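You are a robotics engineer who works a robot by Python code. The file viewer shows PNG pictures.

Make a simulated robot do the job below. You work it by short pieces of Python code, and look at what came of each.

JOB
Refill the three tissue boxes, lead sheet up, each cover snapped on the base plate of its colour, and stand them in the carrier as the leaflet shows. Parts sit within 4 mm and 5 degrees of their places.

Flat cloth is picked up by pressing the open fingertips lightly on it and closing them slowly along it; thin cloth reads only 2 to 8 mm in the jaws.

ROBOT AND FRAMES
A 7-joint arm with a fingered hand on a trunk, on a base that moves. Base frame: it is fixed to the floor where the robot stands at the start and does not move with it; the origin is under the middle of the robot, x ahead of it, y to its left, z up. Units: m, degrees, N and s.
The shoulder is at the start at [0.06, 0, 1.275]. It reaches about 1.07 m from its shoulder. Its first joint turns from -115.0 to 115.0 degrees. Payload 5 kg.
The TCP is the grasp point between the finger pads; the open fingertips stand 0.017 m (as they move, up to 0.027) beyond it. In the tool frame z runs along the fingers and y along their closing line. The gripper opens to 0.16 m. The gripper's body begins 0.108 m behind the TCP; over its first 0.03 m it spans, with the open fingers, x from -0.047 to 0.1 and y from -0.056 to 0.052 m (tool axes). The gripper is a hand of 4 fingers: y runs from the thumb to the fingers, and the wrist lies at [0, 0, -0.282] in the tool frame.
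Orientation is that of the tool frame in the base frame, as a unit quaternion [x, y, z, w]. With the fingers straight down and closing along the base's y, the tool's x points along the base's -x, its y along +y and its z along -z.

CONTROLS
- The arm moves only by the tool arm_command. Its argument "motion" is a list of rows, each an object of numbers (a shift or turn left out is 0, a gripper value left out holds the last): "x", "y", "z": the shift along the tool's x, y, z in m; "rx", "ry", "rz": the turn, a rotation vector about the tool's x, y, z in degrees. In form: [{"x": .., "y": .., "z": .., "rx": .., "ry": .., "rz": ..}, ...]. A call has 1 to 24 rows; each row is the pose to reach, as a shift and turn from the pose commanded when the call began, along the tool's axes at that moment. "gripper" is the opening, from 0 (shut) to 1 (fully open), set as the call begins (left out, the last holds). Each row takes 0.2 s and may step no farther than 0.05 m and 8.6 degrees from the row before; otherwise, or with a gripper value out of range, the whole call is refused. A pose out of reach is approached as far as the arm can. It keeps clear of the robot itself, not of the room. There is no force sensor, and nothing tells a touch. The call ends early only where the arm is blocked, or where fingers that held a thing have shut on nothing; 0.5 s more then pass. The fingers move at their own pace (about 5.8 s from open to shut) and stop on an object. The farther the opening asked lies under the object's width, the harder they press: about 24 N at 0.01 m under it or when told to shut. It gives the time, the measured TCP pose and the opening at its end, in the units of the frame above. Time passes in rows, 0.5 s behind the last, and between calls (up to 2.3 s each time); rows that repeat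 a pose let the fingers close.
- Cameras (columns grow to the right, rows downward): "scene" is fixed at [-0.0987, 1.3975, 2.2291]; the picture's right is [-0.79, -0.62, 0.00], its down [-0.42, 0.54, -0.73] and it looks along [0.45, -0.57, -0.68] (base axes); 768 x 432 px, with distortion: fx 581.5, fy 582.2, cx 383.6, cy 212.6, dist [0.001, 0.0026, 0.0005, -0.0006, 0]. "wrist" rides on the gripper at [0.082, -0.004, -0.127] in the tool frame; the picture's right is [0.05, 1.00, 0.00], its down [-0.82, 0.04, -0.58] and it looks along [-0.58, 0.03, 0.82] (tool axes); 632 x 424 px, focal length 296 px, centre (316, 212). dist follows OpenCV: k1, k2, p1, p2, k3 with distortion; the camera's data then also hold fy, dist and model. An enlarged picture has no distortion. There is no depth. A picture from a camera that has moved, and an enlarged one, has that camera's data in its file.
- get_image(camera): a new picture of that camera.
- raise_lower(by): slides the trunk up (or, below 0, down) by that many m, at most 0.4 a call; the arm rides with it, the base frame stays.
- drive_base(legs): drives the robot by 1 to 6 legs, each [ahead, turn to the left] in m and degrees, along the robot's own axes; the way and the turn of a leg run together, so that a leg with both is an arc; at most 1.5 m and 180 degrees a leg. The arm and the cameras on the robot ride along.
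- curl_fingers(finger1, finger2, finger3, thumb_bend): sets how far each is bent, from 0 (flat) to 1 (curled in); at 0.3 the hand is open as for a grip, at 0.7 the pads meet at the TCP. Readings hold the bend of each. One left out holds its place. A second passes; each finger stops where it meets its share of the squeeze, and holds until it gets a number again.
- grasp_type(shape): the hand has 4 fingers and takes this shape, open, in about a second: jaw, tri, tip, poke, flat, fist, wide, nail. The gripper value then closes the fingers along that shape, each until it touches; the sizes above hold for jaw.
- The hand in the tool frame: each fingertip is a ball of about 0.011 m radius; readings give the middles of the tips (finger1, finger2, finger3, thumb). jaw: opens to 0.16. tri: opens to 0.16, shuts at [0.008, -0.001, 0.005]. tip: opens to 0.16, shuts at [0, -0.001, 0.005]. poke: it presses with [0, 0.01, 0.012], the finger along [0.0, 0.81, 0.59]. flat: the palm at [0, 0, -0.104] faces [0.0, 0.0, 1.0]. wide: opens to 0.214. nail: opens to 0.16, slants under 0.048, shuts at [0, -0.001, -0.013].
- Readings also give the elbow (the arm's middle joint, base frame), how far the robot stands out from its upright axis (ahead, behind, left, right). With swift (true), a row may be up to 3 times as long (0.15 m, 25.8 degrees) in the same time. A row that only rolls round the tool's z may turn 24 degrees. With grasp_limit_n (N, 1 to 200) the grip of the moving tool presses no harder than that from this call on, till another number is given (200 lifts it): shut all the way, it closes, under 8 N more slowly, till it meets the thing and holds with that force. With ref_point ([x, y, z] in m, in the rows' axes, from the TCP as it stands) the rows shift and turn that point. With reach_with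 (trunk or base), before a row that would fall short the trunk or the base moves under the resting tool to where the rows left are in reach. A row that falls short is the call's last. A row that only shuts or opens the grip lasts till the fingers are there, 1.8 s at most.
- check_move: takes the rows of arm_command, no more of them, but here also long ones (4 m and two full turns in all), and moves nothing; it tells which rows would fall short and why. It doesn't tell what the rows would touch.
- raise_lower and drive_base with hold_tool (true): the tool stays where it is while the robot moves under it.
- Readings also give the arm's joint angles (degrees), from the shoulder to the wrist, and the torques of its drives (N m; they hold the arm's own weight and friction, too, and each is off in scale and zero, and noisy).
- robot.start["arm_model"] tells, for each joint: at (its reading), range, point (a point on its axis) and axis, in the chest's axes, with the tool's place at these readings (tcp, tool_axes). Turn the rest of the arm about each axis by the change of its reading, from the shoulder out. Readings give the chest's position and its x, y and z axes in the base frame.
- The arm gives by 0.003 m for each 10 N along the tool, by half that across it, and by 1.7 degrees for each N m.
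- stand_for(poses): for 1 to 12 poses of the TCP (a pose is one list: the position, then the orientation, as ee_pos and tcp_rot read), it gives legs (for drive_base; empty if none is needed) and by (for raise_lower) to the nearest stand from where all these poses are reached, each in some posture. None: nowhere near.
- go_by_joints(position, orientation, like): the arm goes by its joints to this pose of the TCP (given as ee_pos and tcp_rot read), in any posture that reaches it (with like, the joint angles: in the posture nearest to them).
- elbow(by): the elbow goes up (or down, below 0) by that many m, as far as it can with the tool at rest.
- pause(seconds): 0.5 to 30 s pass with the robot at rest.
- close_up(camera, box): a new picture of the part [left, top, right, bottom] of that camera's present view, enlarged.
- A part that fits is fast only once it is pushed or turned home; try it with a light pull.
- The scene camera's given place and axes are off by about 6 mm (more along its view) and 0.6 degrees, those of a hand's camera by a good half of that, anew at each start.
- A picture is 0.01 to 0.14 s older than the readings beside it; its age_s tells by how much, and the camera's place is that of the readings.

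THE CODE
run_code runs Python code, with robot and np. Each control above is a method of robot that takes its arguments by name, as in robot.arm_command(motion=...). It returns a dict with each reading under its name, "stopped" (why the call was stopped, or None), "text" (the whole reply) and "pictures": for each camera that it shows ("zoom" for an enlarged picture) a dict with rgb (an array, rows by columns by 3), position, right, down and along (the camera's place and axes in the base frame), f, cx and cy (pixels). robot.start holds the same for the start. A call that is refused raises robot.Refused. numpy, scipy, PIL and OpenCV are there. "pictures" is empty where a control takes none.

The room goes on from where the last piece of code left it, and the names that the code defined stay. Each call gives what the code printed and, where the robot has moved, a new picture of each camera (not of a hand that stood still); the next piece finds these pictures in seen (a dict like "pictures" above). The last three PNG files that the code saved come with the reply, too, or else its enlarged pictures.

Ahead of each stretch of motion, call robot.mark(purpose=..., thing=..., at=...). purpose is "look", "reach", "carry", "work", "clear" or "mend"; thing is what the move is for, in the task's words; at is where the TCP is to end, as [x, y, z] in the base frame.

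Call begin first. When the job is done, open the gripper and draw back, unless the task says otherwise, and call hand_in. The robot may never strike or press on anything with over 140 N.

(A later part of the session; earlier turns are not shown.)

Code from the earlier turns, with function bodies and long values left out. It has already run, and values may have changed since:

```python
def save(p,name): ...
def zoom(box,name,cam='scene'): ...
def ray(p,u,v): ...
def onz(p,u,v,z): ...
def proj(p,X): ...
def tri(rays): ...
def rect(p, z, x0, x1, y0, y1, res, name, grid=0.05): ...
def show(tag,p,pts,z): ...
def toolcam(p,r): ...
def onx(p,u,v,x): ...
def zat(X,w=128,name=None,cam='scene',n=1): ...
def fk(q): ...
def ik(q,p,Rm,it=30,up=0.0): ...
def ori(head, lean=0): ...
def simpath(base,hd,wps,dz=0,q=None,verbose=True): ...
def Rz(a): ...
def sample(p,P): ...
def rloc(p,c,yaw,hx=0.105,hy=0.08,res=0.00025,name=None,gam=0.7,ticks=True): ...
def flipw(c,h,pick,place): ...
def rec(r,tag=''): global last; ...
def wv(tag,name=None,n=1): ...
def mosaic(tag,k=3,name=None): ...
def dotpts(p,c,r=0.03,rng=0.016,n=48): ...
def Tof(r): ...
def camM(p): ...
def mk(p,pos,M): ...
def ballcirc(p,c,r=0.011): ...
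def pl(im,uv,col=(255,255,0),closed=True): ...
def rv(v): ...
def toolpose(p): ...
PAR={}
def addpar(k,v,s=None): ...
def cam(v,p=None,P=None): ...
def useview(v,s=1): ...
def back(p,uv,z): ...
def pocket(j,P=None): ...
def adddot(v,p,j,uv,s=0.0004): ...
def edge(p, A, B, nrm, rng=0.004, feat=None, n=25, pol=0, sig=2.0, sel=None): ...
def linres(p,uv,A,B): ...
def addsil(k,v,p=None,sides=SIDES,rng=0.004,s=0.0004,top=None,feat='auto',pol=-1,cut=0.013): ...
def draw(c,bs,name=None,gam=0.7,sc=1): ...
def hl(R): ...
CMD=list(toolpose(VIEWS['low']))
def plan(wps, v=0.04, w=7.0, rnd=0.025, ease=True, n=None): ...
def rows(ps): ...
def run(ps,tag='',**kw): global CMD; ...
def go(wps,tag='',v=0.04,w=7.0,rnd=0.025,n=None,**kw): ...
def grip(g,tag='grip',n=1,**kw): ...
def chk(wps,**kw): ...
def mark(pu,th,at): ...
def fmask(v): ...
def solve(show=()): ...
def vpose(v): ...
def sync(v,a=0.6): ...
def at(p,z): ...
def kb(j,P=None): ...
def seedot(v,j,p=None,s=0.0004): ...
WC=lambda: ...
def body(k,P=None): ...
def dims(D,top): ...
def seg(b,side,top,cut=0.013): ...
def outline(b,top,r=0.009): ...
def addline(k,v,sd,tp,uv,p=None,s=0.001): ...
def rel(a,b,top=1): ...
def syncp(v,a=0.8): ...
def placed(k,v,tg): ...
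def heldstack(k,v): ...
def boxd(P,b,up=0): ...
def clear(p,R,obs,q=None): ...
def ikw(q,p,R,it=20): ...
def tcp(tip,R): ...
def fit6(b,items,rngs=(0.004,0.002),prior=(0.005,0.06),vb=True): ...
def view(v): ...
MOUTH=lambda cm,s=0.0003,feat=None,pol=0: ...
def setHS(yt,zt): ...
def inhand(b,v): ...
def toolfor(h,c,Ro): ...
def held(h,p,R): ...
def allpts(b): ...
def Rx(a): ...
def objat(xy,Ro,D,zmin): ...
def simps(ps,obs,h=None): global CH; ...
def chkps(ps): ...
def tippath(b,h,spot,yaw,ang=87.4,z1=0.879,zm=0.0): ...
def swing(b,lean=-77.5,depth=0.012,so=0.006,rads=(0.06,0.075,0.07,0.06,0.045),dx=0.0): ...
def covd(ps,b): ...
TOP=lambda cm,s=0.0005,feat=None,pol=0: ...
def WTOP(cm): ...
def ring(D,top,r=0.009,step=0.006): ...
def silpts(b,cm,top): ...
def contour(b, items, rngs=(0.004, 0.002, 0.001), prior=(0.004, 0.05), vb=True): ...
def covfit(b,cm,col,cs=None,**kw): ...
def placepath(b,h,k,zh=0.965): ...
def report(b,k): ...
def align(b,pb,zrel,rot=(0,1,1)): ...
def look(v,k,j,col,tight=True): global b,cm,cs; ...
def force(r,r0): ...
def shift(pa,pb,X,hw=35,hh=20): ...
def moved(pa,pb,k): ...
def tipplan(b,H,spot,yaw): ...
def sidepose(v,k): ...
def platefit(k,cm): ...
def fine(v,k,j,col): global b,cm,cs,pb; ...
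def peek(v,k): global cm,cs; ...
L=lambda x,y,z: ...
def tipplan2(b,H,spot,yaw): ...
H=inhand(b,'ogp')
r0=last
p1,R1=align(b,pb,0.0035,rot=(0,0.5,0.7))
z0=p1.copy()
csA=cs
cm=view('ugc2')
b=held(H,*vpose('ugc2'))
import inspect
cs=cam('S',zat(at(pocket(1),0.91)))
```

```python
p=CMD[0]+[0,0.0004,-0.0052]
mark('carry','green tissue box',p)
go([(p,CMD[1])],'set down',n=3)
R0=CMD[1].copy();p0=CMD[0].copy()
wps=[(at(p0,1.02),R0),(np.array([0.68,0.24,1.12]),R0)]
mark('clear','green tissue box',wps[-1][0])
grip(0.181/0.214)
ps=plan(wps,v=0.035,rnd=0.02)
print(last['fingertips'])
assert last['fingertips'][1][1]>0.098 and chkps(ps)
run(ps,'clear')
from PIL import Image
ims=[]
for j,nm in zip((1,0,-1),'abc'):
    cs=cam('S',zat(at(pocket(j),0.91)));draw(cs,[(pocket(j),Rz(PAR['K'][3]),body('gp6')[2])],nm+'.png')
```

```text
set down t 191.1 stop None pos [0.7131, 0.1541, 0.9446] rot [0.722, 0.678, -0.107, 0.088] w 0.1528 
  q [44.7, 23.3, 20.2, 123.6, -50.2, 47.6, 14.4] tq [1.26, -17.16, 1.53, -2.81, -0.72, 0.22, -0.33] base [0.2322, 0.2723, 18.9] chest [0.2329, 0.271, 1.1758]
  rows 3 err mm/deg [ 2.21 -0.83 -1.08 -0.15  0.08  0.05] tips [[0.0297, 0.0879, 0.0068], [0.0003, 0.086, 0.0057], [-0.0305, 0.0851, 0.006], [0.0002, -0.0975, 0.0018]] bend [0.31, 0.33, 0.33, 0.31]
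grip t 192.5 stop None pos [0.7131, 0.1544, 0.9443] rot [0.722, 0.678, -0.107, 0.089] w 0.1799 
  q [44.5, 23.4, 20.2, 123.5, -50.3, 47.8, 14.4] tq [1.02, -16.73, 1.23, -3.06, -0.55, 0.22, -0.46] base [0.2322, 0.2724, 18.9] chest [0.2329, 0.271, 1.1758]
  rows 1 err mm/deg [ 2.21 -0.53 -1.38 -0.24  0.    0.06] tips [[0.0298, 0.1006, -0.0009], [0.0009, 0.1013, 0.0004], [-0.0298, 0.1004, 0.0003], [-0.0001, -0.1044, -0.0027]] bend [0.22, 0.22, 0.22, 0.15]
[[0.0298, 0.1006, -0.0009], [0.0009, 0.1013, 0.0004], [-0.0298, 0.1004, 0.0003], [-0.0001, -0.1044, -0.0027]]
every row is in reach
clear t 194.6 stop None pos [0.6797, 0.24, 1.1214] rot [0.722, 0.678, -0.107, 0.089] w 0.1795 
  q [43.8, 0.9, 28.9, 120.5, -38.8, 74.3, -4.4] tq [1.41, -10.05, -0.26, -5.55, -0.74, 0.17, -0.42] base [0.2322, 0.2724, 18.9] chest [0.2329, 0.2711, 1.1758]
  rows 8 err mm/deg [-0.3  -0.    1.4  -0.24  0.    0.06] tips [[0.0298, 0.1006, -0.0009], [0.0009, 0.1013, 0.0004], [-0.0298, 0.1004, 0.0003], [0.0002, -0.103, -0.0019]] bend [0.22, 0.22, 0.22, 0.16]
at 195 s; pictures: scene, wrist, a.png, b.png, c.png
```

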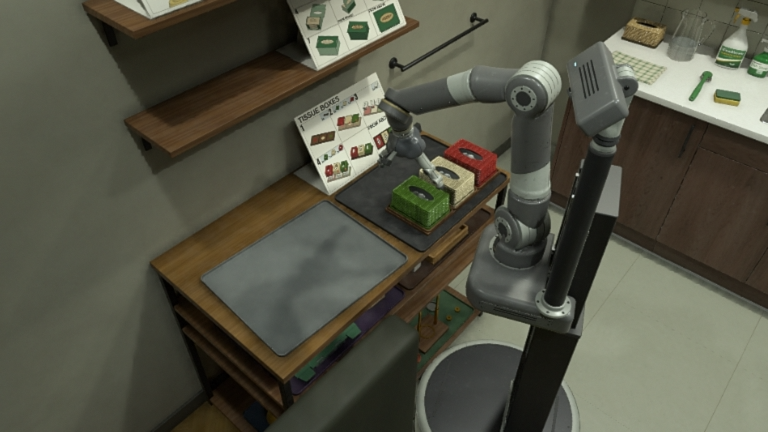

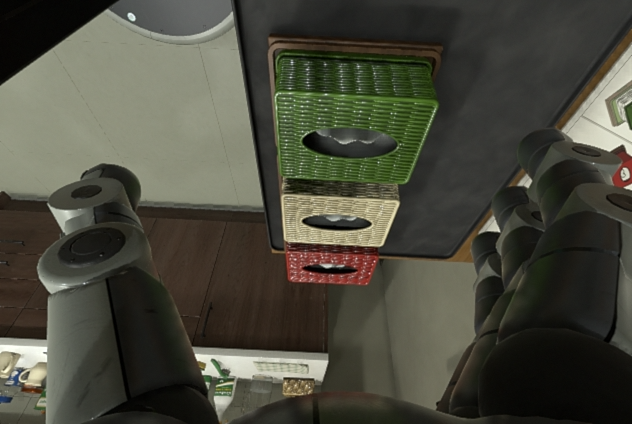

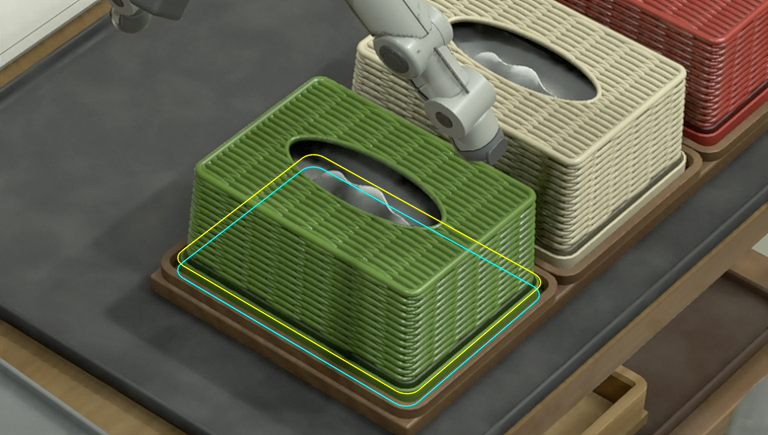

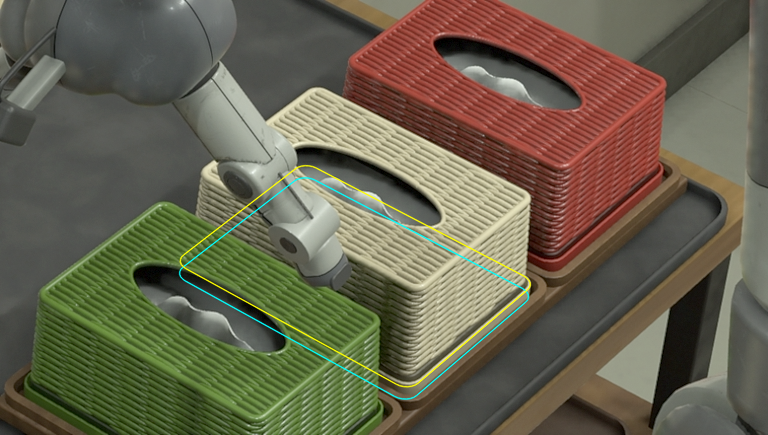

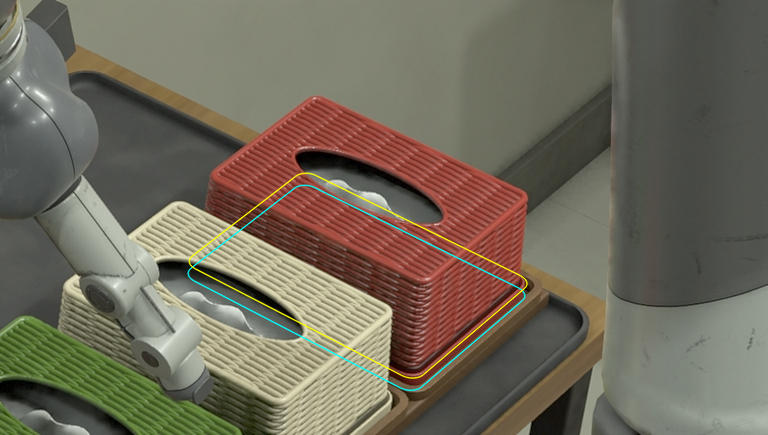

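```python
r=robot.close_up(camera='scene',box=[270,0,430,90]);Image.fromarray(r['pictures']['zoom']['rgb']).resize((1152,648)).save('a.png')
r=robot.close_up(camera='scene',box=[250,70,480,200]);Image.fromarray(r['pictures']['zoom']['rgb']).resize((1152,648)).save('b.png')
cm=view('fin')
print(b[0],b[1].round(3))
bs=[]
for j,c in ((1,'g'),(0,'c'),(-1,'r')):
    Rk=Rz(PAR['K'][3]);S=np.round(Rk.T@b[1]);bb=(at(pocket(j),0.9563),Rk@S,b[2]);bs.append(bb)
draw(cm,bs,'c.png',sc=1.0)
im=Image.open('c.png');w,h=im.size;im.crop((int(w*0.36),0,int(w*0.76),int(h*0.72))).save('c.png')
```

```text
[0.7099 0.1462 0.9606] [[ 0.998 -0.061 -0.004]
 [-0.061 -0.998 -0.009]
 [-0.003  0.01  -1.   ]]
at 195 s; pictures: a.png, b.png, c.png
```

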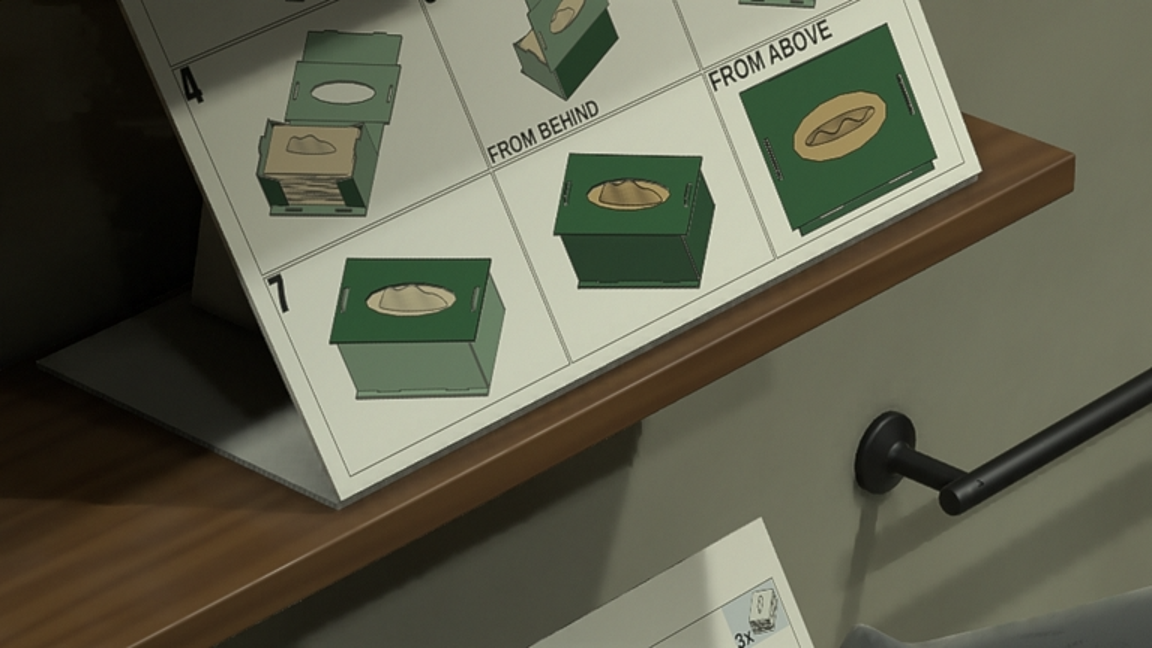

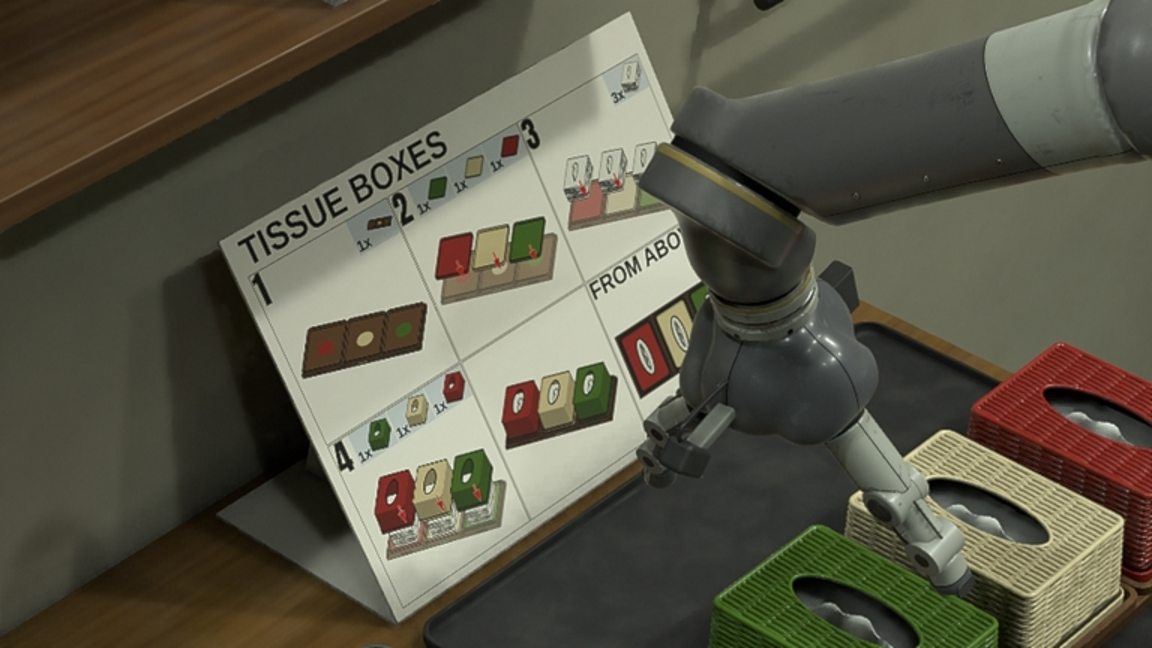

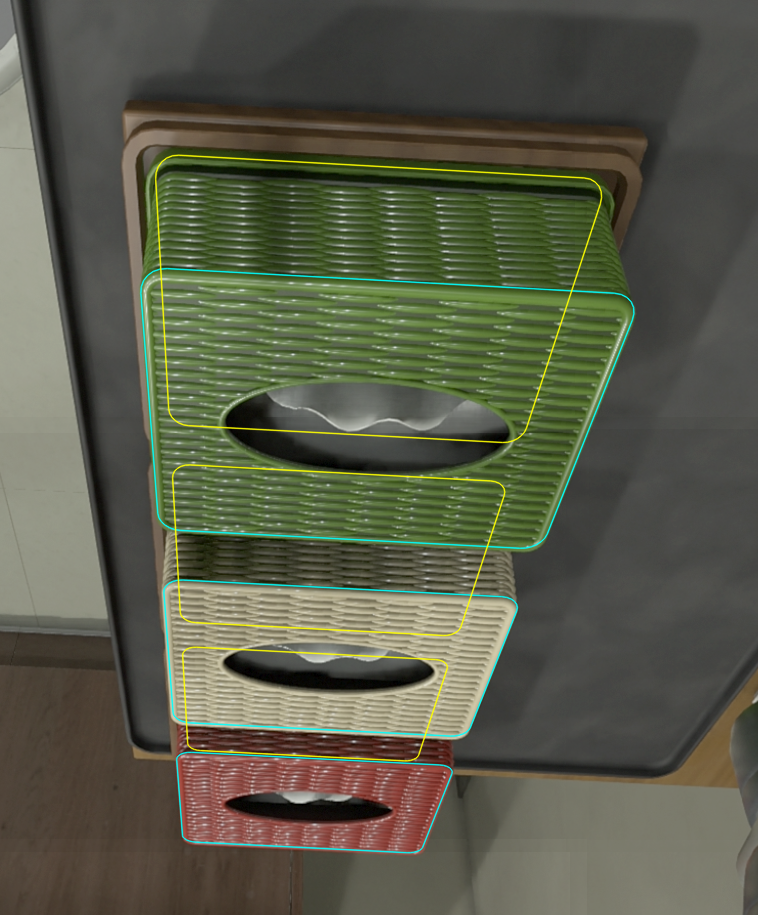

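Request:
hand_in()

```text
Handed in.
```

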